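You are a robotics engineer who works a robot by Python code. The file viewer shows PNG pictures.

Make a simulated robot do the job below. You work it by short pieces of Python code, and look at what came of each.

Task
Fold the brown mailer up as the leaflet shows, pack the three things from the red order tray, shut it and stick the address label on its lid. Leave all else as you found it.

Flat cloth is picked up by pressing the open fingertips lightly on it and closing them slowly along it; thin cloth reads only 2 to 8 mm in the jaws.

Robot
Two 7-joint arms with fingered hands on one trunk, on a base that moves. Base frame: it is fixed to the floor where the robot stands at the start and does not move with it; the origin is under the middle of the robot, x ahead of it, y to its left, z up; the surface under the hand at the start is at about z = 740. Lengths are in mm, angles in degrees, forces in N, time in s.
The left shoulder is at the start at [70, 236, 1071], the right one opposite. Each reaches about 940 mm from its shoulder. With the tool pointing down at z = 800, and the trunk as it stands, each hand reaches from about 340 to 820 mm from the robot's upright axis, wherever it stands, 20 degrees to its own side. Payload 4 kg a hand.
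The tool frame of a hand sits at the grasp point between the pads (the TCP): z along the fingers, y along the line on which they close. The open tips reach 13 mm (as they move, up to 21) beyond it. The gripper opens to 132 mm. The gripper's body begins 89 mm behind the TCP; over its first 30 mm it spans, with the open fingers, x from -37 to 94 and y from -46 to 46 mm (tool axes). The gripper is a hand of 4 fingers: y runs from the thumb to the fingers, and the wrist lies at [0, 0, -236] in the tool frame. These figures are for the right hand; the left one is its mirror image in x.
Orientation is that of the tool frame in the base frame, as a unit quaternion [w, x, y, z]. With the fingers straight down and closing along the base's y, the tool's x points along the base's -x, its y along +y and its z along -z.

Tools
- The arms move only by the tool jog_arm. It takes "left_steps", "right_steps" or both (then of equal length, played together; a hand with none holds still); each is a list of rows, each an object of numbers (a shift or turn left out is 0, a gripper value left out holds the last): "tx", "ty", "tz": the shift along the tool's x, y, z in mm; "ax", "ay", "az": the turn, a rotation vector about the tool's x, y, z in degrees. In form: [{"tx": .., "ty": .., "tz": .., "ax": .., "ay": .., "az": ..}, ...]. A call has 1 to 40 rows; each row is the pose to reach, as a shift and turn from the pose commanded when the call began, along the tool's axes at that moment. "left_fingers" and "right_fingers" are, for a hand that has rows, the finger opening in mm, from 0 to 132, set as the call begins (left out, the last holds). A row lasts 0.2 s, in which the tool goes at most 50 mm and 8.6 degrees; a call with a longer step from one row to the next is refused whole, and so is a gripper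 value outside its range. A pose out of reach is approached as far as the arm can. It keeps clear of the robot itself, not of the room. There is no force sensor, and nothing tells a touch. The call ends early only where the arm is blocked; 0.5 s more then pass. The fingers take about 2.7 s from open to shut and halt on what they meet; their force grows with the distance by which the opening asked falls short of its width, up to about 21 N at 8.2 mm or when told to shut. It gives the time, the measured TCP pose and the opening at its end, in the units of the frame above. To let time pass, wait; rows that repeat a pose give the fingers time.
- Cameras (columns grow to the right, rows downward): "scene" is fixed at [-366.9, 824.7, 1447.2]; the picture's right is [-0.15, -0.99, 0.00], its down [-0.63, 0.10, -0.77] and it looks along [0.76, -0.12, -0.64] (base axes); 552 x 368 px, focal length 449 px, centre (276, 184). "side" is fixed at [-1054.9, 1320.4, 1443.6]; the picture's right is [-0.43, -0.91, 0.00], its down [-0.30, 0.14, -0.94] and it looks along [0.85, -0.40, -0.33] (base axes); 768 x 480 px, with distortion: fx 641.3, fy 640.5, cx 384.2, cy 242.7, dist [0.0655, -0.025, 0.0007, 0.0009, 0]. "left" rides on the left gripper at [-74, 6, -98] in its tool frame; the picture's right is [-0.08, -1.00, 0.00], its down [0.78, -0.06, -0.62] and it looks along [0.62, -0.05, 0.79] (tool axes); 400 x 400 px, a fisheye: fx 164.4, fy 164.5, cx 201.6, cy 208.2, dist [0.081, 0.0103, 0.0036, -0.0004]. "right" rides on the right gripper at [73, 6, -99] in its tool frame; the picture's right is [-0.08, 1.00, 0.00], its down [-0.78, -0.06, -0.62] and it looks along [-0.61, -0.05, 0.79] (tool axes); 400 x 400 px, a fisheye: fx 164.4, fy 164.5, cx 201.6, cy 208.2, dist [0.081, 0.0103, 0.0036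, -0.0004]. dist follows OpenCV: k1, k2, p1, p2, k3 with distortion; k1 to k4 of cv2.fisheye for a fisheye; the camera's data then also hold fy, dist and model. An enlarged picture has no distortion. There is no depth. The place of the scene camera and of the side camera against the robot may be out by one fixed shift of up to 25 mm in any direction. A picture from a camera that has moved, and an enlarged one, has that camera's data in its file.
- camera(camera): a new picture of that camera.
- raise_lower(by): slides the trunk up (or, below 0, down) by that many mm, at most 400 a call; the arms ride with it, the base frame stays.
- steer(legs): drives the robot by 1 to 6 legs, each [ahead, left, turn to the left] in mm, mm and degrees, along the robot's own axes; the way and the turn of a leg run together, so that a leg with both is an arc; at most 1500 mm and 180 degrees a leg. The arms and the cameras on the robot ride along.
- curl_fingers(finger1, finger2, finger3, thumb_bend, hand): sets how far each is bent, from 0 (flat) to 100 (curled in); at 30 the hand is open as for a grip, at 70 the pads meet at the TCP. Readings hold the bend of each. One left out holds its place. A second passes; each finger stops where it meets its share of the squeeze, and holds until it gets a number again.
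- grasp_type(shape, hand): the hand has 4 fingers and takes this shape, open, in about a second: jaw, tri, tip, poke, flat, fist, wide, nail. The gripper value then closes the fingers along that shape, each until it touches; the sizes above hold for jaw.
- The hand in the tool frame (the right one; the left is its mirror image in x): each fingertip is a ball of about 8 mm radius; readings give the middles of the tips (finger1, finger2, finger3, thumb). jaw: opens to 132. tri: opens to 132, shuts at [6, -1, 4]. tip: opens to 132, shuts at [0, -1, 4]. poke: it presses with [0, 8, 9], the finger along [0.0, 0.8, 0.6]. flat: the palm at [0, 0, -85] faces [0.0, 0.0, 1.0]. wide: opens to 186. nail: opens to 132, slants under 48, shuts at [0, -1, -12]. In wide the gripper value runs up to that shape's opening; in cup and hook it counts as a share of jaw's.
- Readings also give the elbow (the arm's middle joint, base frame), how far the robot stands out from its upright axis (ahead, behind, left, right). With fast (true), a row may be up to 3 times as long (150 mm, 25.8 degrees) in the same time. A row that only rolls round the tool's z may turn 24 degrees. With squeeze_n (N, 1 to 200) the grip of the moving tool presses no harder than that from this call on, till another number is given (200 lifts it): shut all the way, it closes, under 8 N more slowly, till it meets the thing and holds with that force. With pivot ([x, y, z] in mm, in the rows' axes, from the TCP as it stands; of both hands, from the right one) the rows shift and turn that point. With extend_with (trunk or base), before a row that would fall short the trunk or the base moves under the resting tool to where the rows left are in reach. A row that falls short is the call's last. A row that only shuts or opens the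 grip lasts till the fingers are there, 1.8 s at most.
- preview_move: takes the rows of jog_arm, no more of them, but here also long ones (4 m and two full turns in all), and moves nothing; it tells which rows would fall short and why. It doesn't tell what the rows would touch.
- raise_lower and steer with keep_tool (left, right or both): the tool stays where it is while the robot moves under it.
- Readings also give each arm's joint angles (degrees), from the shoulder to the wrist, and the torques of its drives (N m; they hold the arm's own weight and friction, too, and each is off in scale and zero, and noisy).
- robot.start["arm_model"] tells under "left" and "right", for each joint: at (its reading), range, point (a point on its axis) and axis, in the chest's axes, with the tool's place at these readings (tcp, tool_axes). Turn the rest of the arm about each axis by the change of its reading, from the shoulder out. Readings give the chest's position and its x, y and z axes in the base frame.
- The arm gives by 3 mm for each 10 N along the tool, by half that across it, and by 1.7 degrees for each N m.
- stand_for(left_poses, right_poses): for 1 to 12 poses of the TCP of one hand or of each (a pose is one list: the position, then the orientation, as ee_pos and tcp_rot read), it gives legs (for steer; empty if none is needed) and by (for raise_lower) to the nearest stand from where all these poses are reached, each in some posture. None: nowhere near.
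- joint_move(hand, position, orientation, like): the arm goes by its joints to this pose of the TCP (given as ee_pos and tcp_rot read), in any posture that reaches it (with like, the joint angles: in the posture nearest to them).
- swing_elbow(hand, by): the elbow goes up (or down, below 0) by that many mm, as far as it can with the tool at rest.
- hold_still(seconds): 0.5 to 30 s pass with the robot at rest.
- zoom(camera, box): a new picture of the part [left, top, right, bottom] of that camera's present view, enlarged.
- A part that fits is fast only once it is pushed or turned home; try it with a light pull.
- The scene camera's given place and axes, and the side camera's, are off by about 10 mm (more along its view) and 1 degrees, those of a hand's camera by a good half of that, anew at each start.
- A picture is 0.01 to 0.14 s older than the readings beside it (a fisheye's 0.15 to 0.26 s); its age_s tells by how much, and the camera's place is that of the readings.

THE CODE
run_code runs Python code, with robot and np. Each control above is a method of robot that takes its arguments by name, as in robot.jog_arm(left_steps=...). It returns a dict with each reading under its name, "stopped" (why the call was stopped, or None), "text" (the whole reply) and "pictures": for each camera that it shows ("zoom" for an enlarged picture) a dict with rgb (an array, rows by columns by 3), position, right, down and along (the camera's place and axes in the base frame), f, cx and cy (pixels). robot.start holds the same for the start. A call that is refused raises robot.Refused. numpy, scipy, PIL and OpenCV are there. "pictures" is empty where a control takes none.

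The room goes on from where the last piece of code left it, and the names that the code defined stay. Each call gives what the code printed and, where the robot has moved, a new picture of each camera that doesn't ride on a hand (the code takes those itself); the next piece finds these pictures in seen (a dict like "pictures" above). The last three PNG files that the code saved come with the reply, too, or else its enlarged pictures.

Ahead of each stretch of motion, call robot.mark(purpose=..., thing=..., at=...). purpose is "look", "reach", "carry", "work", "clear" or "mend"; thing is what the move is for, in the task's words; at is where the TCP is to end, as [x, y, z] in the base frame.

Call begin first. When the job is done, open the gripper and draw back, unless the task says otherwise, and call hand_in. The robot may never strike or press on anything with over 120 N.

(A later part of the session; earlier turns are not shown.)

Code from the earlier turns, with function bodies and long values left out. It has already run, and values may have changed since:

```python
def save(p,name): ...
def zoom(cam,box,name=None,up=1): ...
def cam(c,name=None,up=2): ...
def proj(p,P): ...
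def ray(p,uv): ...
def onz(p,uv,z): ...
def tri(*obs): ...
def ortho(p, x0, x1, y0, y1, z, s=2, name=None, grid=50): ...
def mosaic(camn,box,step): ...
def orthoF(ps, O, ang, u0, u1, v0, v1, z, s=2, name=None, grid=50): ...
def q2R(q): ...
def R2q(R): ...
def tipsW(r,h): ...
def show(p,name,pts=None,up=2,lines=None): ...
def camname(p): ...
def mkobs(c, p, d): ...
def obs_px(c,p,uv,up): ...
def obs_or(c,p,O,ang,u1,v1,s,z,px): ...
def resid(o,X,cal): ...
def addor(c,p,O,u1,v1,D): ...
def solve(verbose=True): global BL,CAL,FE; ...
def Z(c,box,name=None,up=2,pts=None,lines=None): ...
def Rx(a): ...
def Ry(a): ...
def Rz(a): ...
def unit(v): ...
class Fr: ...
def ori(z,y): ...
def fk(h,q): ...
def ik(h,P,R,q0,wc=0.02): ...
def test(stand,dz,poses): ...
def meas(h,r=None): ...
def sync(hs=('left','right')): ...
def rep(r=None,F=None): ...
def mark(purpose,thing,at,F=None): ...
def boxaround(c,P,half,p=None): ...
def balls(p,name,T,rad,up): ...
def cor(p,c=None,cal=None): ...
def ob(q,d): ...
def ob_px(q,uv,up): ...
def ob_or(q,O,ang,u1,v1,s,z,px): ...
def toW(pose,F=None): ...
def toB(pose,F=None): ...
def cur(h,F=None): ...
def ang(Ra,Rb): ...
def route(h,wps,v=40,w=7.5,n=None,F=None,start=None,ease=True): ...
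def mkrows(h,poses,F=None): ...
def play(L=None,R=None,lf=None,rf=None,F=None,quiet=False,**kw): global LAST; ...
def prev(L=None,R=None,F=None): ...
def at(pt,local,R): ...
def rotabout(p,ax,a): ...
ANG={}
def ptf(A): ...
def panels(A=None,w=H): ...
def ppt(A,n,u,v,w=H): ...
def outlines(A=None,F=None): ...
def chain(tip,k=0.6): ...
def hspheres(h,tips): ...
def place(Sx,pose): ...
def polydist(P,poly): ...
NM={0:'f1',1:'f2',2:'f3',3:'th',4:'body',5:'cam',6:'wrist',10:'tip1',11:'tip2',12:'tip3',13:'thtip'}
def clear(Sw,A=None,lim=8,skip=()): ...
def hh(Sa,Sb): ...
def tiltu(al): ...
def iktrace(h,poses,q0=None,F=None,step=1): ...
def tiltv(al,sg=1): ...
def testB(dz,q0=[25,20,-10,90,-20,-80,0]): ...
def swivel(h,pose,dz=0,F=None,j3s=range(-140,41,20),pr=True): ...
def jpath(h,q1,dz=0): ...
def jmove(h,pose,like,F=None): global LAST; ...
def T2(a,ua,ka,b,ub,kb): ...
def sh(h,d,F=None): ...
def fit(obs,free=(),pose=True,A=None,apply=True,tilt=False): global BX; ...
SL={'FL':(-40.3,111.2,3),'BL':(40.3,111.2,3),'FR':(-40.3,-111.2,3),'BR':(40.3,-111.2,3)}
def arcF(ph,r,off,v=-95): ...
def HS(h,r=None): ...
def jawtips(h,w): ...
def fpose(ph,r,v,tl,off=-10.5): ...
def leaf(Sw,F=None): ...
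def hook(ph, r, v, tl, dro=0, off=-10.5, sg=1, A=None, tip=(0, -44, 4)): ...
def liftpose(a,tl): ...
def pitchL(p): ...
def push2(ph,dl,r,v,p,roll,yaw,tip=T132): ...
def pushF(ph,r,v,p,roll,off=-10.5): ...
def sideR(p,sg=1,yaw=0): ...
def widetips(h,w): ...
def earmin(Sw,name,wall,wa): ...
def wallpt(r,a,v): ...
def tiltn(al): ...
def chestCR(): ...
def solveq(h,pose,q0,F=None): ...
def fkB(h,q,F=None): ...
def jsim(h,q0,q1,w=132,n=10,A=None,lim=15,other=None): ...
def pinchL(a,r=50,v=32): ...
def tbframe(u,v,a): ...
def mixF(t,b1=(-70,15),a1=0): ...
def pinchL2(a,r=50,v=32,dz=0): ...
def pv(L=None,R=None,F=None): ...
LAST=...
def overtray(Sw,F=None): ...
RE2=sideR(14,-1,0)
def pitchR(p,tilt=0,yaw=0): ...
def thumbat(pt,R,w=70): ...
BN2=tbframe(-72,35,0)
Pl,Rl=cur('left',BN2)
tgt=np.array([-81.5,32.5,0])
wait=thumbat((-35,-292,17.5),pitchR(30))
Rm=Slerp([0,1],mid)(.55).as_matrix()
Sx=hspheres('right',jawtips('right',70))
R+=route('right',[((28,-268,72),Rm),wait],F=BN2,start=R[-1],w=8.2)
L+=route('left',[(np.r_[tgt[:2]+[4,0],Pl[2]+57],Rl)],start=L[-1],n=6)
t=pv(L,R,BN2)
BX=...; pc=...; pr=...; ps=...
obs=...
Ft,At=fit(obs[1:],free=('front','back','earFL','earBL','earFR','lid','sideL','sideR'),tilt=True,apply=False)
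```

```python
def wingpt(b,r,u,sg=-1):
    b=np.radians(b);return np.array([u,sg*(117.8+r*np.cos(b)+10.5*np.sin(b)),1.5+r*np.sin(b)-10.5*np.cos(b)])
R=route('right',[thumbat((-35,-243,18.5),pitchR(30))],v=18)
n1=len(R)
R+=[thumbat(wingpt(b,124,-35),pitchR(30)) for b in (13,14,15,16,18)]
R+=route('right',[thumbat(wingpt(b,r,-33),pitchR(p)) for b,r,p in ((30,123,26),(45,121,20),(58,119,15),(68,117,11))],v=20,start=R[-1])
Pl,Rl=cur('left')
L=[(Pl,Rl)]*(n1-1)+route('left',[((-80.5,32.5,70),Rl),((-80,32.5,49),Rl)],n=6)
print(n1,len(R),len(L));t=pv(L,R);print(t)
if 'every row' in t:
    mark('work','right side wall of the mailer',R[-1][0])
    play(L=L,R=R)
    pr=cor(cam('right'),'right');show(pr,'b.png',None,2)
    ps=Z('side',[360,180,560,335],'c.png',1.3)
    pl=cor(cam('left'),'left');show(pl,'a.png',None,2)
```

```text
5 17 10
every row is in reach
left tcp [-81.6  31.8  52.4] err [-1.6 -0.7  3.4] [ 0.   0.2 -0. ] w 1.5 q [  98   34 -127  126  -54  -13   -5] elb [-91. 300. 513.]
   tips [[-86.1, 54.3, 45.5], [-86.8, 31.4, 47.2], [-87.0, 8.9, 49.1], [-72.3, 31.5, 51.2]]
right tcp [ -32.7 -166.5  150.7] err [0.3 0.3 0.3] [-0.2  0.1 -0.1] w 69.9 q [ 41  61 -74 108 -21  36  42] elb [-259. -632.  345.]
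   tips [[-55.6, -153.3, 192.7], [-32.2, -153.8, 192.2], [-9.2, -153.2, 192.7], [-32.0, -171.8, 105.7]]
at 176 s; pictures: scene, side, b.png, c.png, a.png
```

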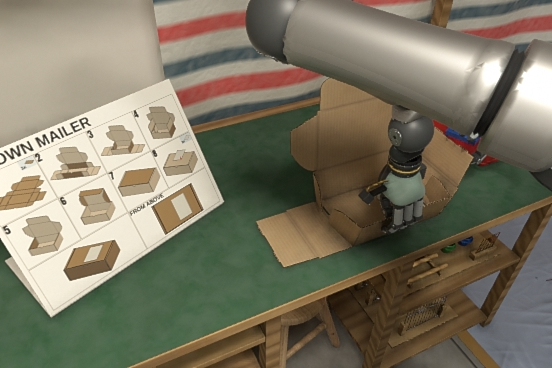

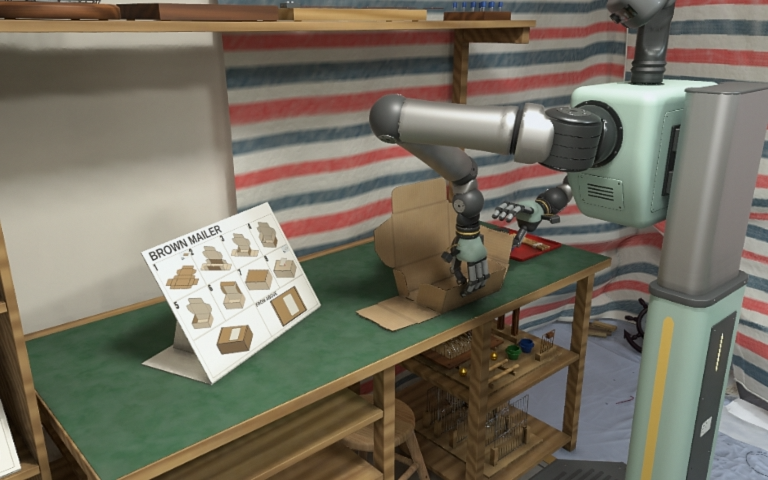

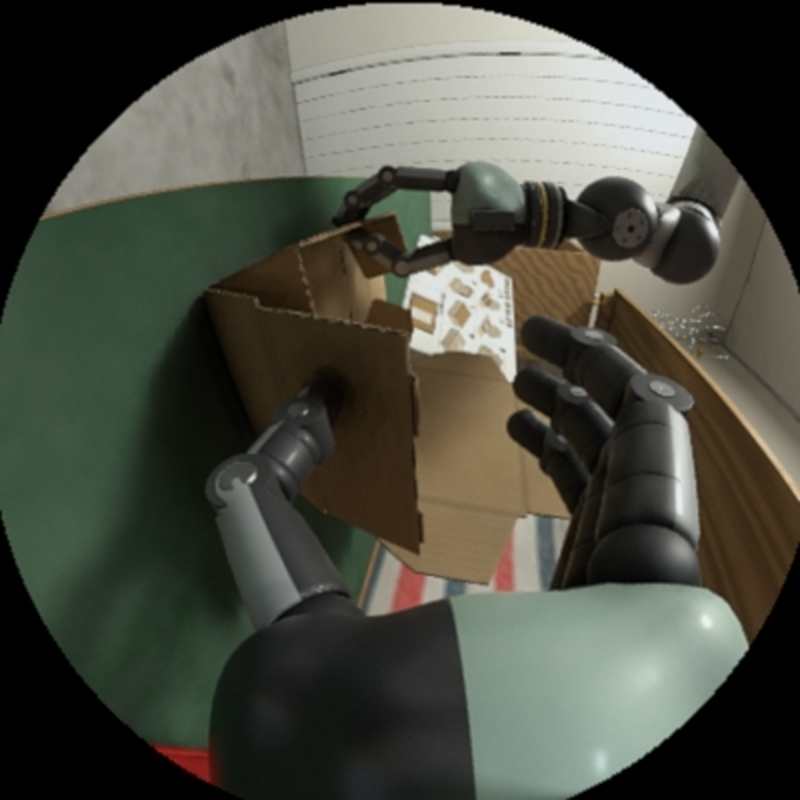

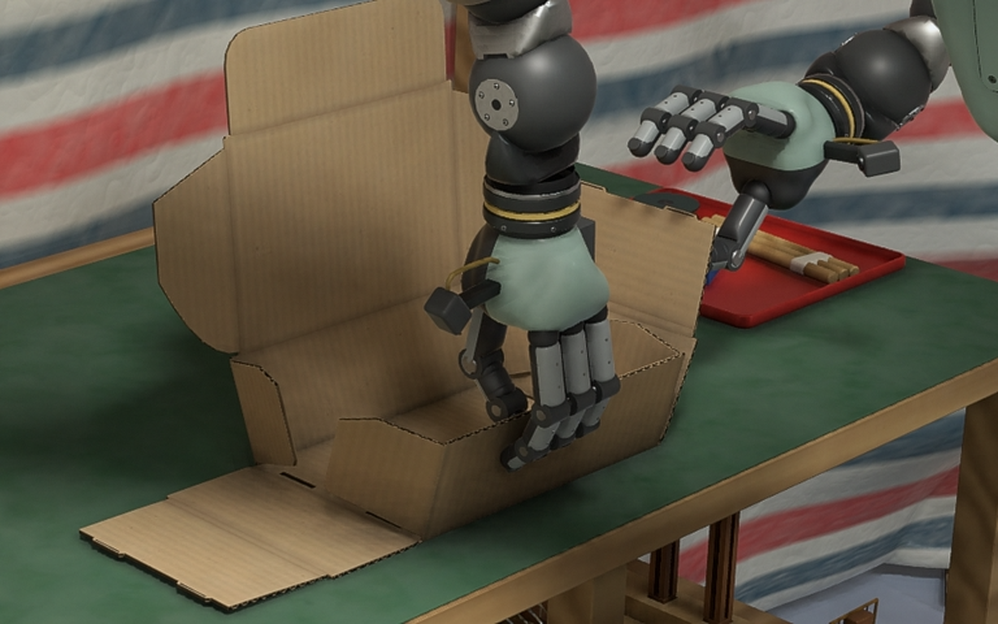

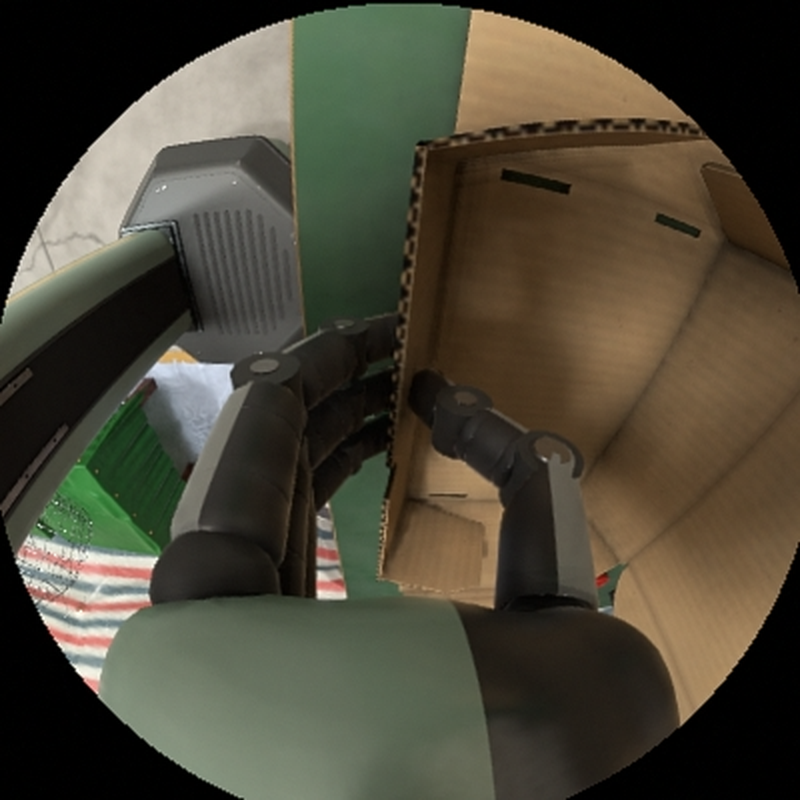

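```python
obs=[(ps,(229,607),1.3,'innerL',(-70.3,271.4,3)),(ps,(81,530),1.3,'innerL',(70.3,271.4,3)),(ps,(297,479),1.3,'base',SL['BL']),(ps,(715,227),1.3,'innerR',(-70.3,-271.4,3)),(ps,(695,338),1.3,'sideR',(-77.4,-192.2,1.5)),
(ps,(342,420),1.3,'earFL',(-133,186,1.5)),(ps,(444,443),1.3,'front',(-149.5,115,1.5)),(ps,(231,360),1.3,'back',(149.5,115,1.5)),(ps,(278,386),1.3,'earBL',(133,186,1.5)),(ps,(682,354),1.3,'front',(-149.5,-115,1.5)),
(ps,(153,204),1.3,'dustL',(270,172,1.5)),(ps,(227,137),1.3,'lid',(297,106,1.5)),
(pr,(409,334),2,'innerR',(-70.3,-271.4,0)),(pr,(420,552),2,'innerR',(70.3,-271.4,0)),(pr,(257,305),2,'sideR',(-77.4,-192.2,0)),(pr,(207,292),2,'base',(-77,-118,0)),
(pl,(536,182),2,'base',SL['FL']),(pl,(678,226),2,'base',SL['BL']),(pl,(448,495),2,'base',SL['FR'])]
ANG.update(sideR=62,spineR=4,innerR=4,front=78,back=72)
fit(obs,free=('front','back','earFL','earBL','lid','sideR','spineR'))
rep()
```

```text
res [ 3.3  3.4  1.2  0.8  2.3  0.9  1.4  0.8  0.7  0.3  0.6  3.6  2.1  1.   2.4 10.4  2.1  2.3  2.8]
box in table frame [-63.6  35.1   0. ] -0.87  {'front': 77.2, 'back': 69.4, 'earFL': 75.6, 'earBL': 71.9, 'lid': 14.7, 'sideR': 68.0, 'spineR': -0.5}
left tcp [-90.5  30.4  52.4] err [-1.6 -0.7  3.4] [ 0.   0.2 -0. ] w 1.5 q [  98   34 -127  126  -54  -13   -5] elb [-104.  298.  513.]
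   tips [[-95.4, 52.8, 45.5], [-95.7, 29.8, 47.2], [-95.6, 7.3, 49.1], [-81.2, 30.2, 51.2]]
right tcp [ -38.6 -167.2  150.7] err [0.3 0.3 0.3] [-0.2  0.1 -0.1] w 69.9 q [ 41  61 -74 108 -21  36  42] elb [-257. -636.  345.]
   tips [[-61.7, -154.4, 192.7], [-38.3, -154.5, 192.2], [-15.3, -153.6, 192.7], [-37.8, -172.4, 105.7]]
at 176 s; pictures: none, as the robot has not moved
```

```python
def alpha_contact(Sw,A,side='R',b=90):
    # smallest inner-wall angle that keeps the fingers outside
    for al in range(185,-20,-2):
        a=dict(A);a['side'+side]=b;a['spine'+side]=al/2;a['inner'+side]=al/2
        d=polydist(Sw[:,:3],panels(a)['inner'+side])-Sw[:,3]-1.5
        if d.min()<0: return al,NM[int(Sw[d.argmin(),4])]
    return None,None
def stA(A,al,b=90,side='R',**k):
    a=dict(A);a['side'+side]=b;a['spine'+side]=al/2;a['inner'+side]=al/2;a.update(k);return a
A=dict(ANG,front=87,earFR=90,earBR=90)
Sx=hspheres('right',jawtips('right',70))
wp=[((-30,-143,116),8,0,70),((-22,-112,116),6,3,70),((0,-122,88),5,12,70),((35,-131,62),6,24,70),((85,-132,53),9,34,70),((110,-127,52),10,37,70),((112,-114,52),11,37,70),((90,-114,52),13,37,86),((86,-131,52),20,35,84),((50,-129,50),28,28,84),((20,-129,48),40,22,84)]
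for T,p,tl,bk in wp:
    ps_=thumbat(T,pitchR(p,tl));Sw=place(Sx,ps_);al,who=alpha_contact(Sw,A)
    print(T,p,tl,'alpha',al,who,'tips',Sw[Sw[:,4]>=10][:3,:3].round(0).tolist(),clear(Sw,stA(A,al or 0,back=bk),lim=7,skip=('innerR','spineR')),overtray(Sw))
```

```text
(-30, -143, 116) 8 0 alpha None None tips [[-53.0, -130.0, 203.0], [-30.0, -130.0, 203.0], [-7.0, -130.0, 203.0]] {} None
(-22, -112, 116) 6 3 alpha 25 thtip tips [[-50.0, -102.0, 202.0], [-27.0, -102.0, 203.0], [-4.0, -102.0, 204.0]] {} 138.0
(0, -122, 88) 5 12 alpha 71 thtip tips [[-41.0, -114.0, 168.0], [-18.0, -114.0, 173.0], [4.0, -114.0, 178.0]] {'sideR': ('thtip', 2.3)} 105.0
(35, -131, 62) 6 24 alpha 5 tip1 tips [[-21.0, -121.0, 132.0], [-0.0, -121.0, 141.0], [21.0, -121.0, 151.0]] {'earBR': ('thtip', 6.0), 'sideR': ('thtip', 2.7)} 78.0
(85, -132, 53) 9 34 alpha 17 tip1 tips [[18.0, -117.0, 112.0], [37.0, -117.0, 125.0], [56.0, -117.0, 137.0]] {'earBR': ('thtip', 7.0), 'sideR': ('thtip', 5.6)} 74.0
(110, -127, 52) 10 37 alpha 33 tip1 tips [[40.0, -111.0, 107.0], [58.0, -111.0, 121.0], [77.0, -111.0, 135.0]] {} 73.0
(112, -114, 52) 11 37 alpha 53 tip1 tips [[42.0, -96.0, 107.0], [60.0, -96.0, 120.0], [79.0, -96.0, 134.0]] {'back': ('thtip', 6.1), 'earBR': ('thtip', 6.1)} 76.0
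(90, -114, 52) 13 37 alpha 57 tip1 tips [[20.0, -93.0, 106.0], [39.0, -93.0, 120.0], [57.0, -93.0, 134.0]] {'back': ('thtip', -0.1), 'lid': ('tip3', 3.5), 'earBR': ('thtip', -0.0), 'sideR': ('thtip', 2.7), 'dustR': ('f3', 6.1)} 83.0
(86, -131, 52) 20 35 alpha 51 tip1 tips [[20.0, -100.0, 106.0], [39.0, -100.0, 119.0], [58.0, -100.0, 132.0]] {'back': ('thtip', 6.2), 'earBR': ('thtip', 6.6), 'sideR': ('thtip', 5.2)} 106.0
(50, -129, 50) 28 28 alpha 61 tip1 tips [[-6.0, -87.0, 107.0], [14.0, -87.0, 118.0], [34.0, -87.0, 129.0]] {'earBR': ('thtip', 4.0), 'sideR': ('thtip', 0.7)} 137.0
(20, -129, 48) 40 22 alpha 75 tip1 tips [[-26.0, -72.0, 101.0], [-5.0, -72.0, 110.0], [16.0, -72.0, 118.0]] {'earBR': ('thtip', 4.0), 'sideR': ('thtip', 0.7)} None
at 176 s; pictures: none, as the robot has not moved
```

```python
wp=[((-32,-145,116),9,0),((-24,-114,117),6,3),((-2,-122,90),5,12),((35,-131,66),6,24),((85,-133,59),9,34),((112,-128,58),11,38),((114,-114,58),13,39),((100,-112,58),18,40),((88,-112,58),26,42)]
R=route('right',[thumbat(T,pitchR(p,tl)) for T,p,tl in wp],v=17,w=6)
for i,ps_ in enumerate(R):
    Sw=place(Sx,ps_);al,who=alpha_contact(Sw,A);T=Sw[Sw[:,4]==13][0,:3]
    bk=70 if T[1]<-121 else float(np.clip(np.degrees(np.arctan2(56.5,T[0]-10.5-76)),70,90))
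    print(i,T.round(0),'alpha',al,who,'bk',round(bk),clear(Sw,stA(A,al or 0,back=bk,lid=min(15,100-bk)),lim=4,skip=('innerR','spineR')),hh(Sw,place(HS('left'),cur('left'))))
Pl,Rl=cur('left')
L=route('left',[(Pl+[0,0,-1.5],Rl),(Pl+[8.5,0,-0.3],Rl)],n=4)
print(pv(L,R))
```

```text
0 [ -37. -166.  109.] alpha None None bk 70 {} ('tip1', 'body', 140.2)
1 [ -34. -153.  115.] alpha None None bk 70 {} ('tip1', 'body', 130.6)
2 [ -30. -134.  116.] alpha -9 thtip bk 70 {} ('tip1', 'body', 116.4)
3 [ -25. -115.  117.] alpha 19 thtip bk 90 {} ('tip1', 'body', 102.1)
4 [ -17. -116.  111.] alpha 23 thtip bk 90 {} ('tip1', 'body', 102.4)
5 [  -5. -121.   93.] alpha 33 thtip bk 90 {} ('tip1', 'body', 106.9)
6 [   8. -125.   81.] alpha 49 thtip bk 70 {'sideR': ('thtip', -1.2)} ('tip1', 'body', 113.3)
7 [  24. -130.   70.] alpha 5 tip1 bk 70 {'sideR': ('thtip', 1.4)} ('tip1', 'body', 121.8)
8 [  40. -131.   65.] alpha 7 tip1 bk 70 {'sideR': ('thtip', 3.0)} ('tip1', 'body', 127.1)
9 [  59. -132.   61.] alpha 9 tip1 bk 70 {'sideR': ('thtip', 3.8)} ('tip1', 'body', 132.9)
10 [  78. -133.   59.] alpha 11 tip1 bk 70 {} ('tip1', 'body', 140.2)
11 [  98. -132.   58.] alpha 17 tip1 bk 70 {} ('tip1', 'body', 148.1)
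12 [ 112. -128.   58.] alpha 29 tip1 bk 70 {} ('tip1', 'body', 151.1)
13 [ 114. -114.   58.] alpha 53 tip1 bk 70 {} ('tip1', 'th', 137.3)
14 [  98. -112.   58.] alpha 65 tip1 bk 78 {'back': ('thtip', -0.2), 'earBR': ('thtip', 0.1)} ('tip1', 'th', 120.8)
15 [  90. -112.   58.] alpha 73 tip1 bk 86 {'back': ('thtip', -0.0), 'earBR': ('thtip', 0.3), 'sideR': ('th', 3.3)} ('tip1', 'th', 110.9)
16 [  88. -112.   58.] alpha 75 tip1 bk 88 {'back': ('thtip', -0.0), 'earBR': ('thtip', 0.3), 'sideR': ('th', 0.9)} ('tip1', 'th', 107.4)
every row is in reach
at 176 s; pictures: scene, side
```

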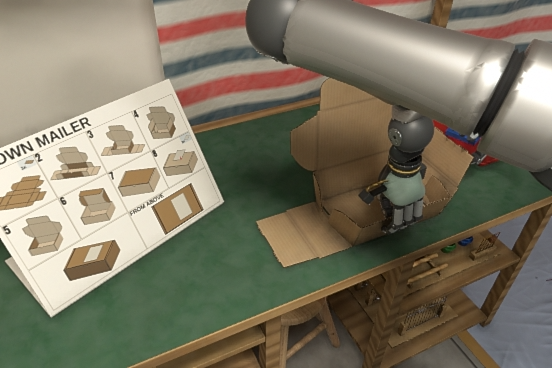

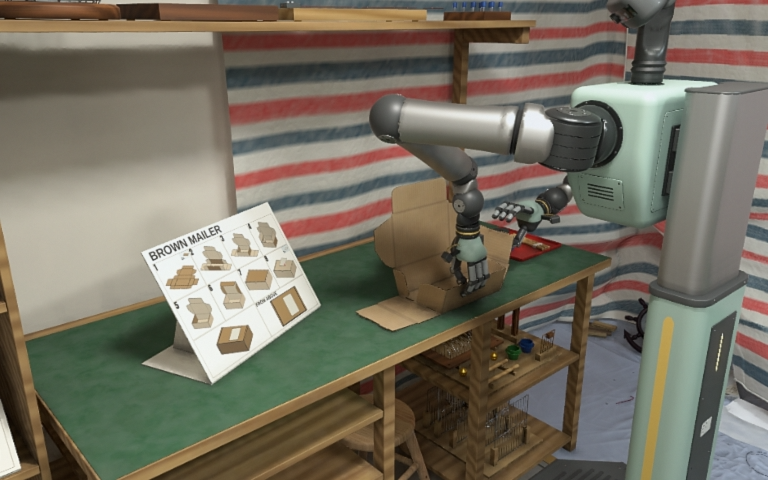

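```python
wp=[((-32,-145,116),9,0),((-24,-114,117),6,3),((-8,-124,98),5,10),((12,-131,78),5,17),((40,-131,64),7,25)]
R=route('right',[thumbat(T,pitchR(p,tl)) for T,p,tl in wp],v=15,w=6)
mark('work','right side wall of the mailer',R[-1][0])
play(L=L,R=R)
pr=cor(cam('right'),'right');show(pr,'b.png',None,2)
ps=Z('side',[400,200,560,325],'c.png',1.3)
```

```text
left tcp [-81.3  31.1  54. ] err [-0.9  0.   5.3] [0.  0.2 0.1] w 1.4 q [  96   35 -124  124  -56  -13   -7] elb [-104.  303.  504.]
   tips [[-86.3, 53.5, 47.1], [-85.3, 31.1, 48.9], [-86.7, 7.6, 51.3], [-72.1, 30.9, 52.8]]
right tcp [  18.6 -128.2  112.1] err [-2.5  1.3  7.7] [0.8 0.2 0.3] w 64.2 q [ 43  48 -79  91 -12  40  17] elb [-218. -584.  304.]
   tips [[-27.0, -117.8, 157.0], [-1.7, -118.7, 155.7], [25.1, -119.4, 152.2], [32.2, -129.5, 82.6]]
at 179 s; pictures: scene, side, b.png, c.png
```

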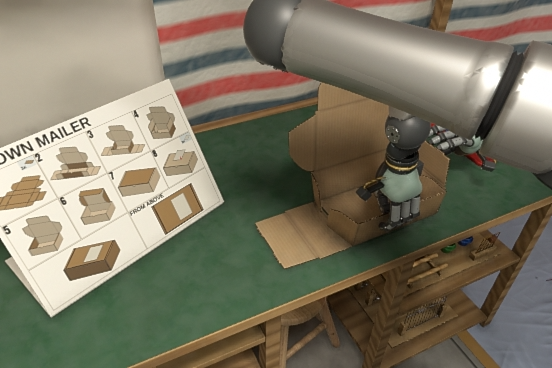

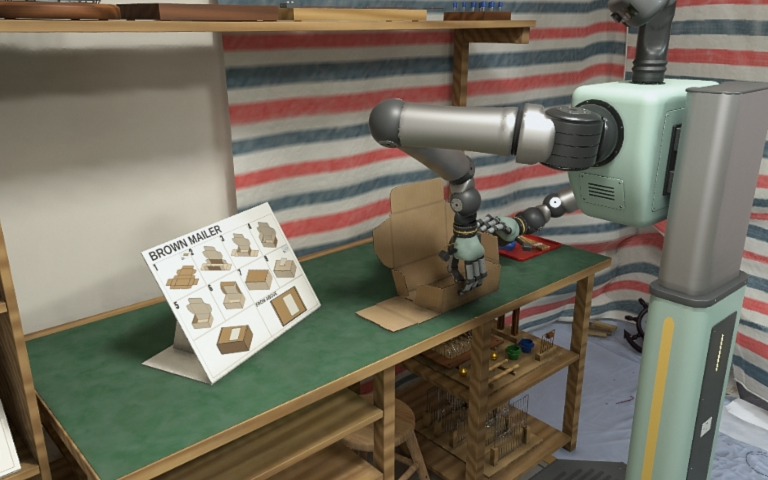

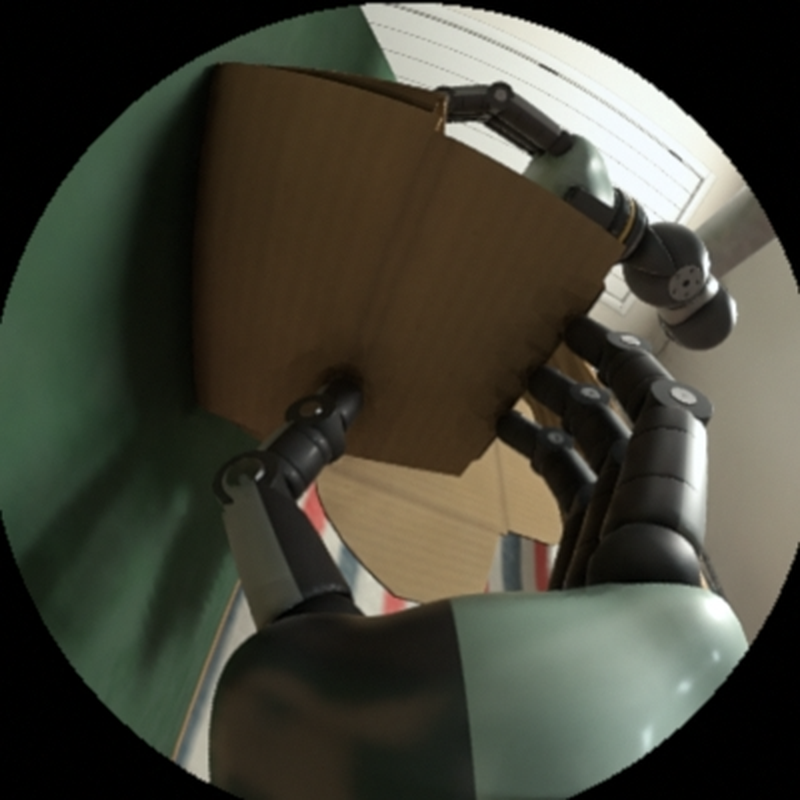

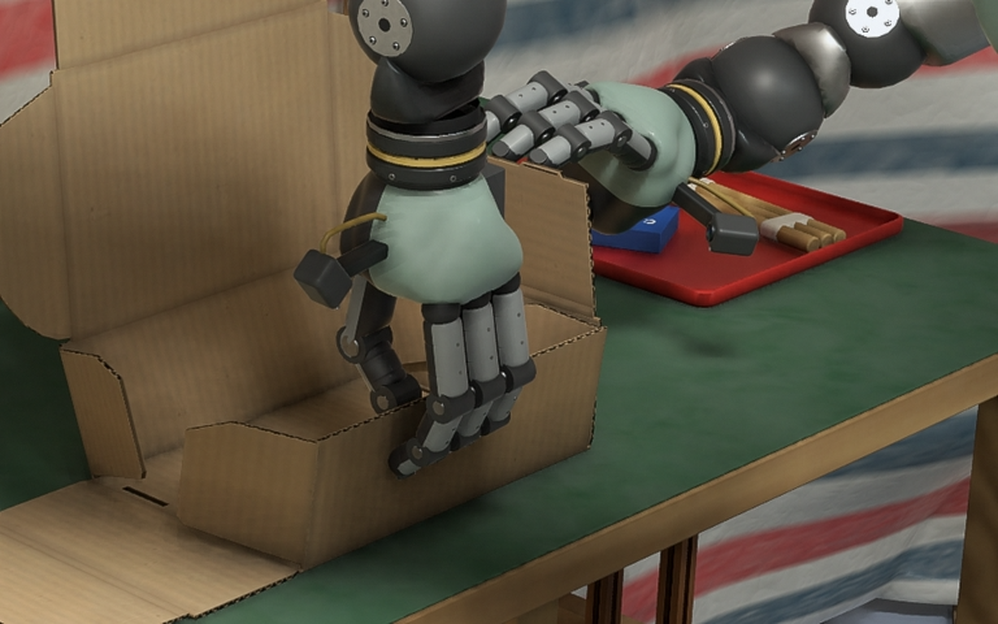

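```python
obs=[(ps,(586,185),1.3,'innerR',(-70.3,-271.4,1.5)),(ps,(604,329),1.3,'sideR',(-77.4,-192.2,1.5)),(ps,(146,497),1.3,'base',SL['BL']),(ps,(316,442),1.3,'front',(-149.5,115,1.5)),(ps,(61,347),1.3,'back',(149.5,115,1.5)),(ps,(300,570),1.3,'base',(-77,118,2)),
(pr,(623,247),2,'innerR',(-70.3,-271.4,0)),(pr,(462,476),2,'innerR',(70.3,-271.4,0)),(pr,(222,64),2,'base',(-77.4,-119,1)),(pr,(197,405),2,'base',(77.4,-119,1))]
Ft,At=fit(obs,free=('front','back','sideR','spineR'),apply=False)
for u in (-70,0,70): print(u,BX.b(Ft.w(ppt(At,'innerR',u,-271.4,1.5))).round(1),BX.b(Ft.w(ppt(At,'sideR',u,-192,1.5))).round(1))
print(LAST['right_fingertips'],LAST['right_bend'])
```

```text
res [1.4 3.4 0.2 0.5 1.3 2.  1.  0.9 2.3 0.8]
box in table frame [-60.9  36.9   0. ] 0.25  {'front': 84.3, 'back': 68.9, 'sideR': 89.9, 'spineR': 3.4}
-70 [ -65.2 -108.   154.5] [ -65.  -117.5   75.7]
0 [   4.8 -106.6  154.5] [   5.  -116.1   75.7]
70 [  74.8 -105.2  154.5] [  74.9 -114.8   75.7]
[[22.5, 60.6, 4.0], [0.1, 48.8, 4.3], [-22.7, 34.4, 5.2], [0.1, -32.5, 2.2]] [38.0, 45.0, 54.0, 54.0]
at 179 s; pictures: none, as the robot has not moved
```

```python
Z('right',[220,120,340,250],'a.png',2,pts=tipsW(LAST,'right'))
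Z('side',[470,215,510,250],'c.png',1.3)
print(LAST['text'][:1200])
```

```text
clock: 178.5
left_ee_pos: [247.9, 485.5, 796.0]
left_tcp_rot: [0.016, 0.802, -0.595, 0.042]
left_gripper_width: 1.4
left_shape: wide
left_bend: [71.0, 71.0, 71.0, 69.0]
left_fingertips: [[-23.0, 4.7, 4.9], [-0.5, 4.1, 5.0], [23.1, 5.9, 4.6], [0.2, -9.2, 1.5]]
left_joint angles: [96.1, 35.0, -123.9, 123.5, -56.2, -12.8, -6.9]
left_joint torques: [19.05, -0.56, 2.96, -1.07, -0.11, -0.57, -0.15]
left_elbow: [152.0, 741.0, 1245.8]
right_ee_pos: [387.5, 359.5, 854.1]
right_tcp_rot: [0.069, -0.242, 0.7, 0.669]
right_gripper_width: 64.2
right_shape: jaw
right_bend: [38.0, 45.0, 54.0, 54.0]
right_fingertips: [[22.5, 60.6, 4.0], [0.1, 48.8, 4.3], [-22.7, 34.4, 5.2], [0.1, -32.5, 2.2]]
right_joint angles: [42.7, 48.1, -79.1, 91.2, -12.3, 40.5, 17.2]
right_joint torques: [10.99, 7.11, 3.32, -1.48, -0.37, -2.17, -0.36]
right_elbow: [284.6, -143.6, 1045.9]
left joints allow a turn about the tool's z of: [170.0, -180.0]
right joints allow a turn about the tool's z of: [190.0, -220.0]
trunk travel left (down, up): [-710.0, 230.0]
robot x, y, heading: [-89.8, 239.9, 16.6]
stands out: [534.0, 288.0, 492.0, 550.0]
chest position: [-84.9, 239.6, 1230.2]
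chest axes: [[0.9584, 0.2853, -0.0006], [-0.285
at 179 s; pictures: a.png, c.png
```

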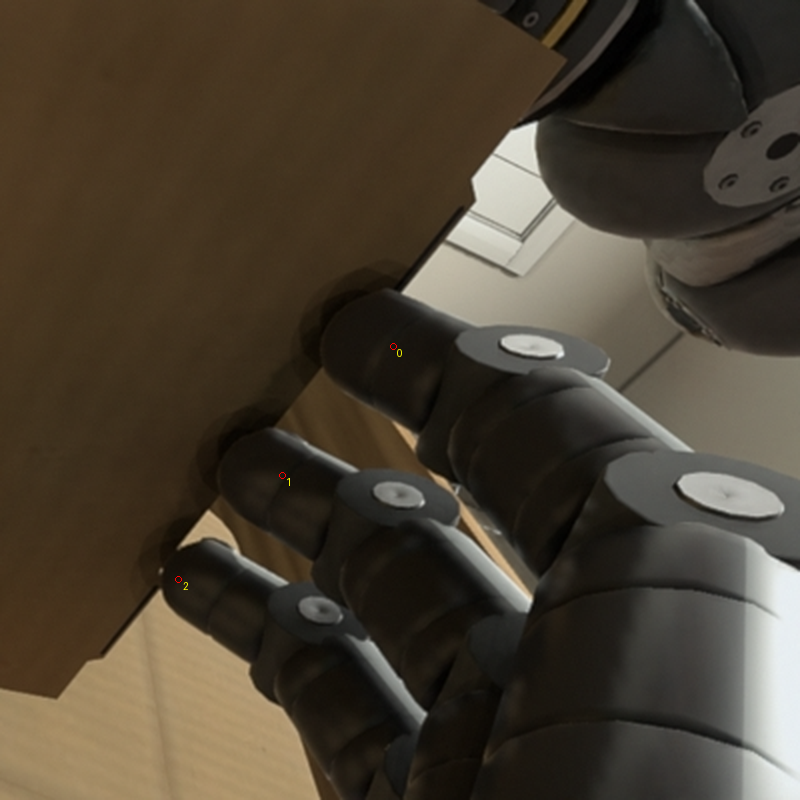

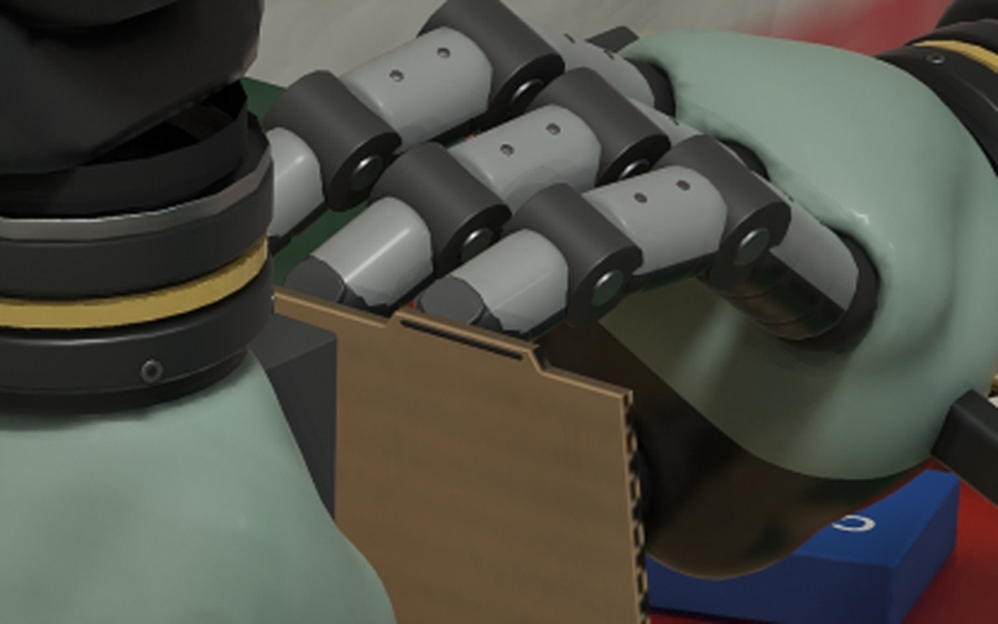

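```python
wp=[((35,-131,82),3,23),((35,-131,84),-5,23),((42,-131,64),-5,26),((52,-131,51),-2,30),((68,-131,52),7,33)]
R=route('right',[thumbat(T,pitchR(p,tl)) for T,p,tl in wp],v=13,w=6)
print([ (clear(place(Sx,p_),stA(A,3),lim=3),overtray(place(Sx,p_))) for p_ in R])
t=pv(None,R);print(t)
if 'every row' in t:
    mark('mend','inner wall of the right side',R[-1][0])
    play(R=R,rf=70);print(LAST['right_fingertips'])
    pr=cor(cam('right'),'right');show(pr,'b.png',None,2)
    ps=Z('side',[400,200,560,325],'c.png',1.3)
```

```text
[({'sideR': ('thtip', 2.3), 'innerR': ('tip1', -3.4)}, 87.0), ({'spineR': ('thtip', 2.6), 'innerR': ('tip1', 0.8)}, 89.0), ({}, 72.0), ({'spineR': ('thtip', 2.9), 'innerR': ('thtip', 2.9)}, 57.0), ({'sideR': ('thtip', 2.7)}, 43.0), ({}, 35.0), ({}, 43.0), ({'innerR': ('tip1', -2.3)}, 59.0), ({'sideR': ('thtip', 2.7), 'innerR': ('tip1', -6.1)}, 67.0)]
every row is in reach
left tcp [-81.1  31.1  54.1] err [-0.7  0.1  5.4] [-0.   0.3  0.1] w 1.1 q [  96   35 -124  124  -56  -13   -7] elb [-108.  304.  505.]
   tips [[-86.1, 53.5, 47.1], [-85.1, 31.1, 49.0], [-85.7, 7.7, 50.2], [-71.9, 31.0, 52.9]]
right tcp [  43.7 -130.3   90.7] err [ 0.  -0.7  1.3] [ 0.1  0.  -0. ] w 70.1 q [ 44  45 -81  85 -10  43   9] elb [-204. -569.  299.]
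   tips [[1.0, -120.1, 113.2], [20.4, -120.2, 125.2], [40.2, -119.9, 138.5], [68.5, -133.6, 52.6]]
[[23.6, 43.0, 5.0], [0.8, 42.5, 5.0], [-23.0, 42.9, 5.2], [-0.1, -45.6, 2.2]]
at 182 s; pictures: scene, side, b.png, c.png
```

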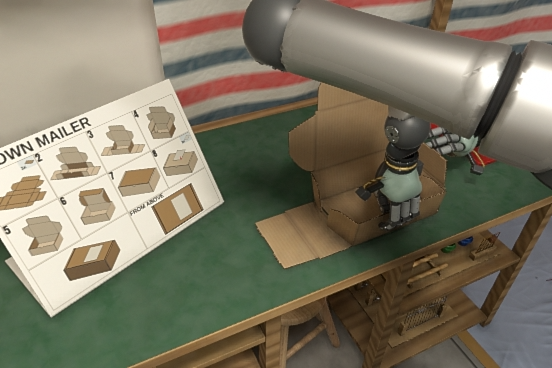

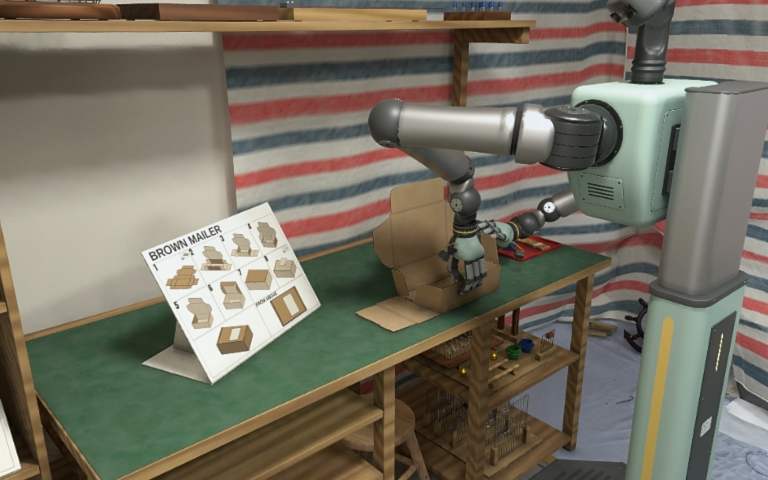

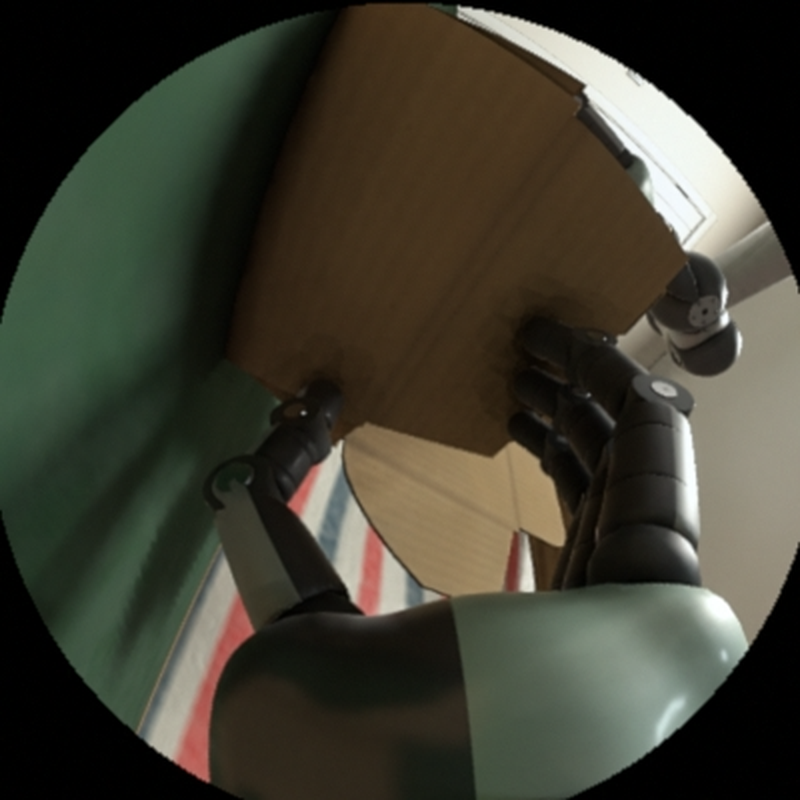

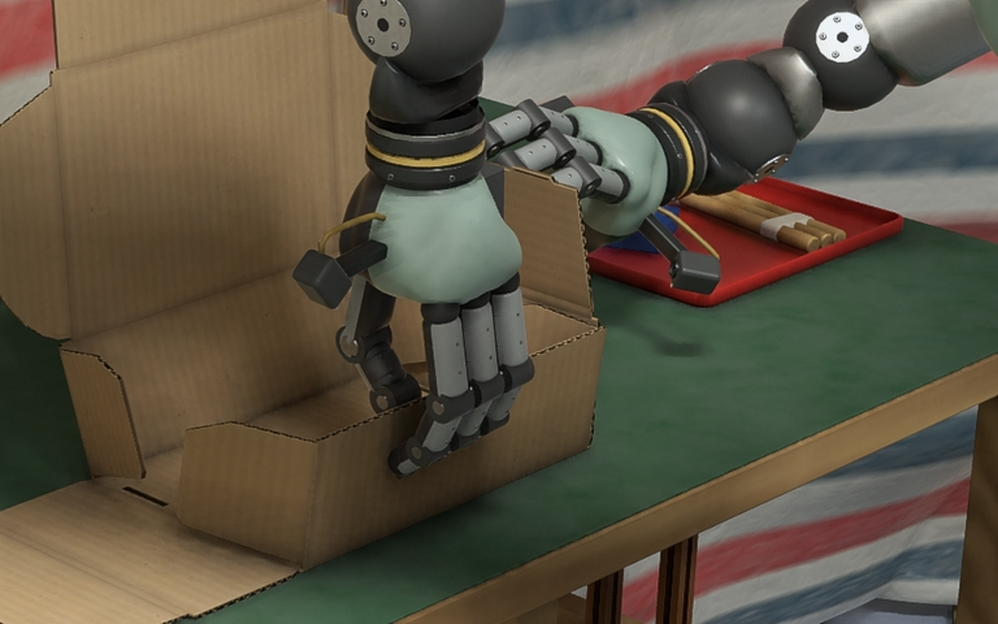

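```python
obs=[(ps,(578,190),1.3,'innerR',(-70.3,-271.4,1.5)),(ps,(603,327),1.3,'sideR',(-77.4,-192.2,1.5)),(ps,(146,497),1.3,'base',SL['BL']),(ps,(316,442),1.3,'front',(-149.5,115,1.5)),(ps,(61,347),1.3,'back',(149.5,115,1.5)),(ps,(300,570),1.3,'base',(-77,118,2)),(ps,(591,448),1.3,'base',(-77,-118,1)),
(pr,(688,261),2,'innerR',(-70.3,-271.4,0)),(pr,(494,456),2,'innerR',(70.3,-271.4,0)),(pr,(226,355),2,'base',(77.4,-119,1)),(pr,(577,95),2,'sideR',(-77.4,-192.2,0))]
fit(obs,free=('front','back','sideR','spineR'))
rep()
A=dict(ANG,front=87,earFR=90,earBR=90)
wp=[((88,-132,54),9,35),((112,-128,57),11,38),((114,-113,58),13,39),((100,-111,58),18,40),((88,-111,58),25,42)]
R=route('right',[thumbat(T,pitchR(p,tl)) for T,p,tl in wp],v=12,w=5)
print(len(R),pv(None,R))
```

```text
res [1.2 2.3 0.1 0.3 1.3 1.8 1.5 1.7 0.5 1.5 2.3]
box in table frame [-60.9  36.6   0. ] 0.3  {'front': 84.5, 'back': 68.6, 'sideR': 90.5, 'spineR': 8.0}
left tcp [-83.1  31.3  54.1] err [-0.7  0.1  5.4] [-0.   0.3  0.1] w 1.1 q [  96   35 -124  124  -56  -13   -7] elb [-105.  305.  505.]
   tips [[-87.6, 53.8, 47.1], [-87.1, 31.4, 49.0], [-88.1, 8.0, 50.2], [-73.8, 31.0, 52.9]]
right tcp [  38.4 -132.6   90.7] err [-0.  -0.7  1.3] [ 0.1  0.  -0. ] w 70.1 q [ 44  45 -81  85 -10  43   9] elb [-218. -566.  299.]
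   tips [[-4.1, -121.5, 113.2], [15.3, -122.0, 125.2], [35.1, -122.2, 138.5], [63.2, -136.4, 52.6]]
10 every row is in reach
at 182 s; pictures: scene, side
```

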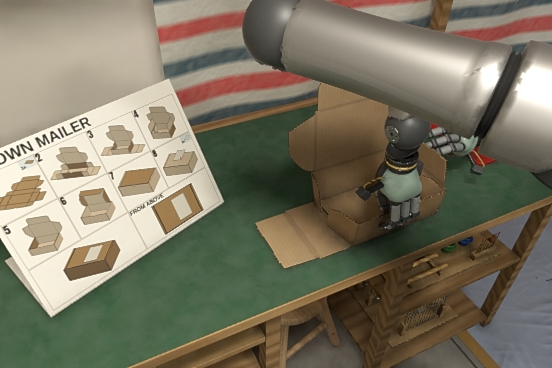

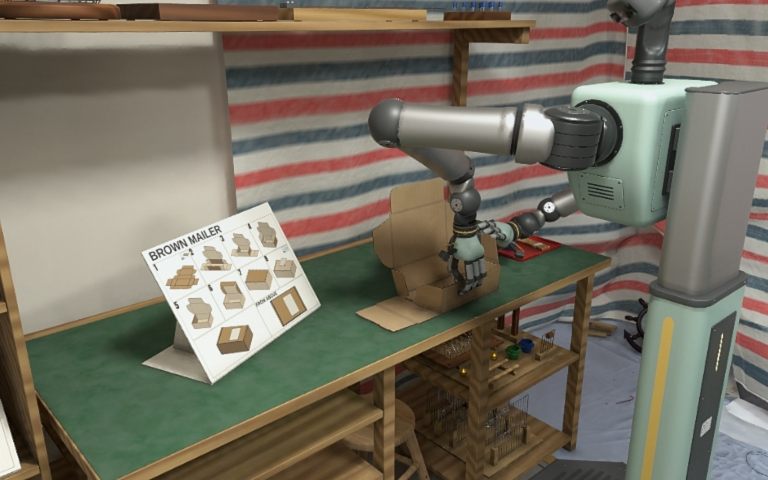

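```python
Pl,Rl=cur('left')
L=route('left',[(Pl+[2,0,0],Rl)],n=2)
mark('work','inner wall of the right side, and back wall',R[-1][0])
play(L=L,R=R);print(LAST['right_fingertips'])
pr=cor(cam('right'),'right');show(pr,'b.png',None,2)
ps=Z('side',[390,190,550,325],'c.png',1.3)
pc=Z('scene',[300,90,480,250],'a.png',1.3)
```

```text
left tcp [-80.   30.5  52.3] err [ 0.4 -0.8  3.6] [0.2 0.  0.1] w 0.5 q [  96   35 -124  123  -56  -13   -7] elb [-104.  306.  502.]
   tips [[-86.5, 52.8, 45.8], [-83.9, 30.6, 47.2], [-83.6, 6.5, 49.9], [-69.5, 30.2, 50.9]]
right tcp [ 62.6 -98.5  89.6] err [ 2.7 -2.7  0.4] [-0.1 -0.1 -0.3] w 71.7 q [ 48  46 -84  97  -8  14   5] elb [-209. -573.  316.]
   tips [[21.0, -74.6, 100.8], [37.7, -75.8, 116.1], [55.2, -75.6, 132.3], [91.6, -114.5, 58.0]]
[[23.4, 42.9, 6.1], [0.8, 42.5, 5.0], [-23.0, 42.9, 5.2], [-0.3, -45.7, 3.8]]
at 184 s; pictures: scene, side, b.png, c.png, a.png
```

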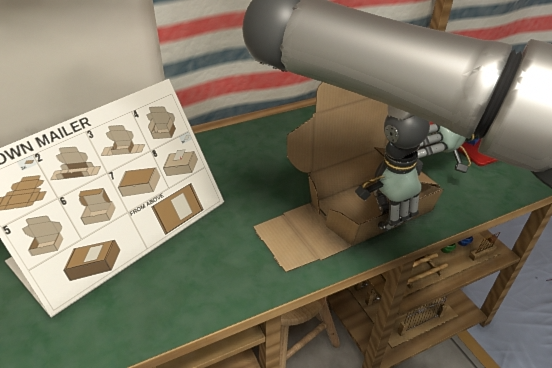

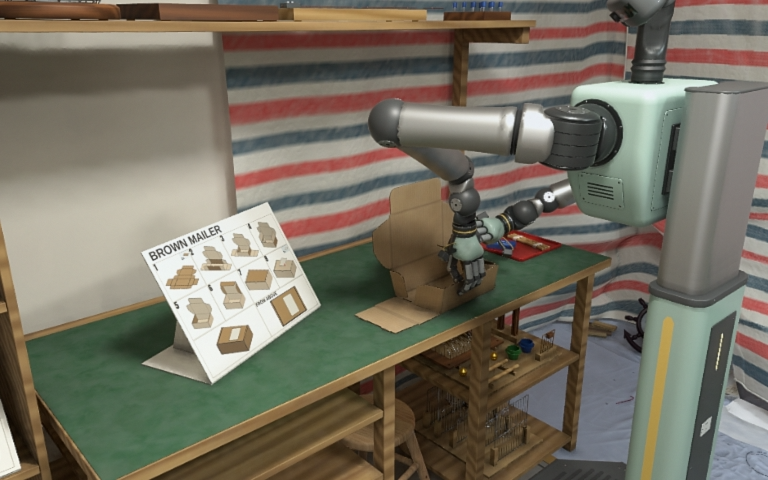

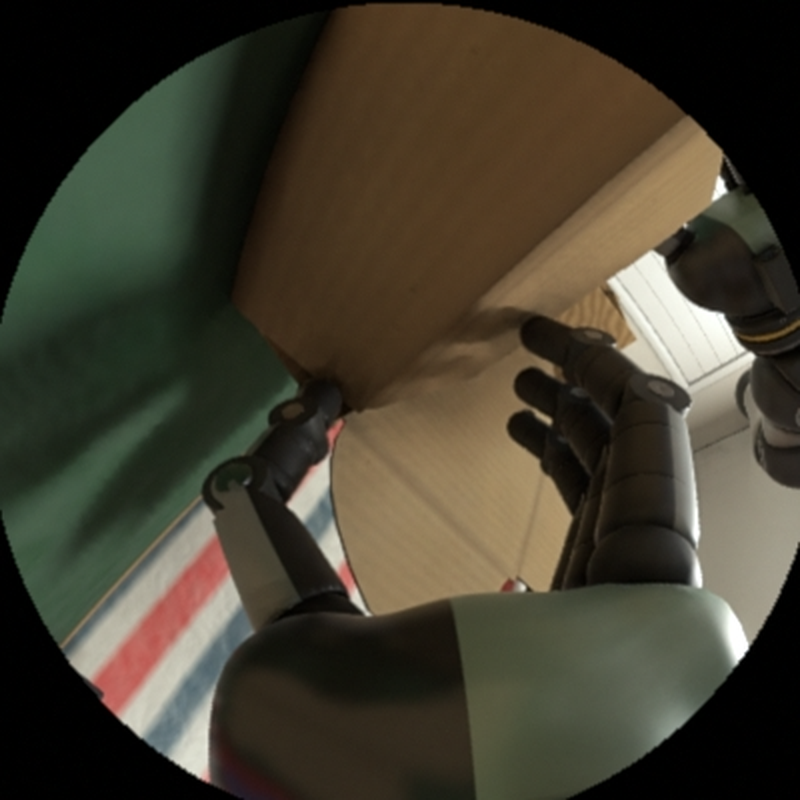

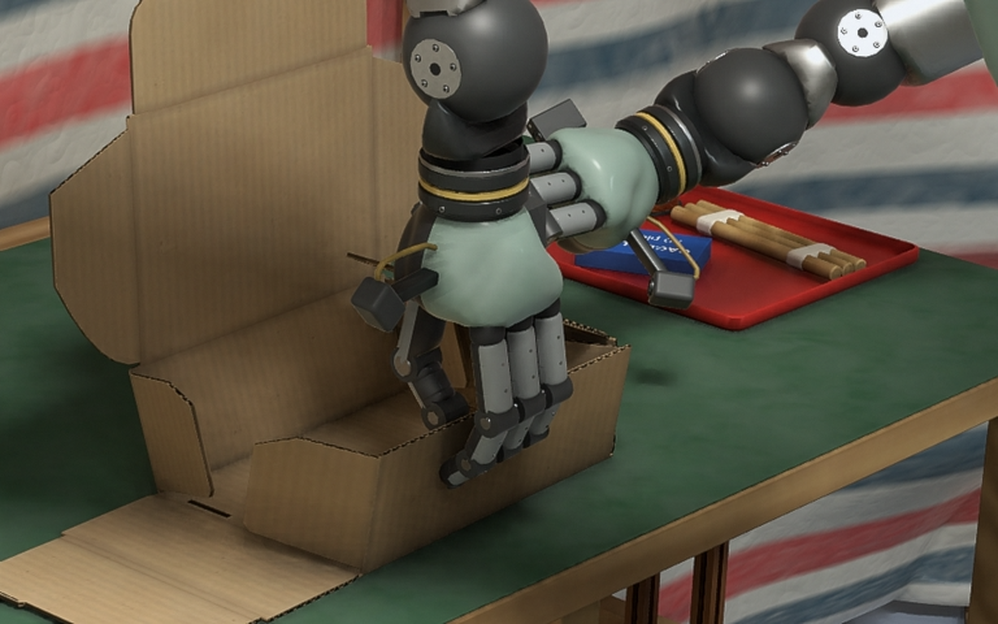

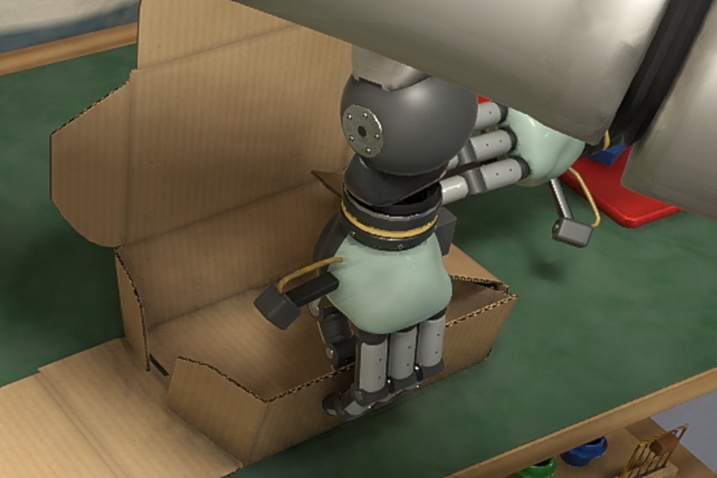

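```python
obs=[(ps,(210,508),1.3,'base',SL['BL']),(ps,(379,455),1.3,'front',(-149.5,115,1.5)),(ps,(130,371),1.3,'back',(149.5,115,1.5)),(ps,(358,573),1.3,'base',(-77,118,2)),(ps,(611,452),1.3,'base',(-77,-118,1)),(ps,(631,347),1.3,'front',(-149.5,-115,1.5)),(ps,(348,255),1.3,'innerR',(70.3,-271.4,1.5)),(ps,(51,194),1.3,'dustL',(270,172,1.5)),
(pr,(231,297),2,'base',(77.4,-119,1)),(pr,(687,113),2,'sideR',(-77.4,-192.2,0)),(pr,(360,411),2,'sideR',(77.4,-192.2,0)),
(pc,(311,171),1.3,'innerR',(70.3,-271.4,1.5)),(pc,(517,297),1.3,'front',(-149.5,-115,1.5)),(pc,(265,400),1.3,'front',(-149.5,115,1.5)),(pc,(241,466),1.3,'base',(-77,118,2)),(pc,(115,250),1.3,'back',(149.5,115,1.5))]
ANG.update(spineR=30,innerR=30)
fit(obs,free=('front','back','sideR','spineR','innerR','lid'))
rep()
print(clear(place(HS('right'),toB(meas('right',LAST))),dict(ANG,earBR=90),lim=8))
```

```text
res [1.8 1.1 0.6 1.1 1.4 1.3 0.6 0.  6.8 6.5 1.7 0.5 1.5 1.7 0.9 0.8]
box in table frame [-50.9  40.1   0. ] 3.71  {'front': 80.8, 'back': 72.2, 'sideR': 99.7, 'spineR': -60.8, 'innerR': 116.0, 'lid': 15.2}
left tcp [-88.3  32.3  52.3] err [ 0.4 -0.8  3.6] [0.2 0.  0.1] w 0.5 q [  96   35 -124  123  -56  -13   -7] elb [-96. 309. 502.]
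   tips [[-93.5, 55.0, 45.8], [-92.3, 32.7, 47.2], [-93.4, 8.6, 49.9], [-77.9, 31.5, 50.9]]
right tcp [  46.4 -104.9   89.6] err [ 2.6 -2.8  0.4] [-0.1 -0.1 -0.3] w 71.7 q [ 48  46 -84  97  -8  14   5] elb [-253. -562.  316.]
   tips [[6.2, -78.6, 100.8], [22.8, -80.8, 116.1], [40.3, -81.6, 132.3], [74.4, -122.6, 58.0]]
{'earBR': ('thtip', -2.4), 'sideR': ('thtip', 3.8), 'innerR': ('tip1', -3.1)}
at 184 s; pictures: none, as the robot has not moved
```

```python
ps2=Z('side',[440,235,510,300],'c.png',1.3)
pc2=Z('scene',[370,120,450,200],'a.png',1.3)
pl=Z('left',[150,190,330,340],'b.png',1.6)
```

```text
at 184 s; pictures: c.png, a.png, b.png
```

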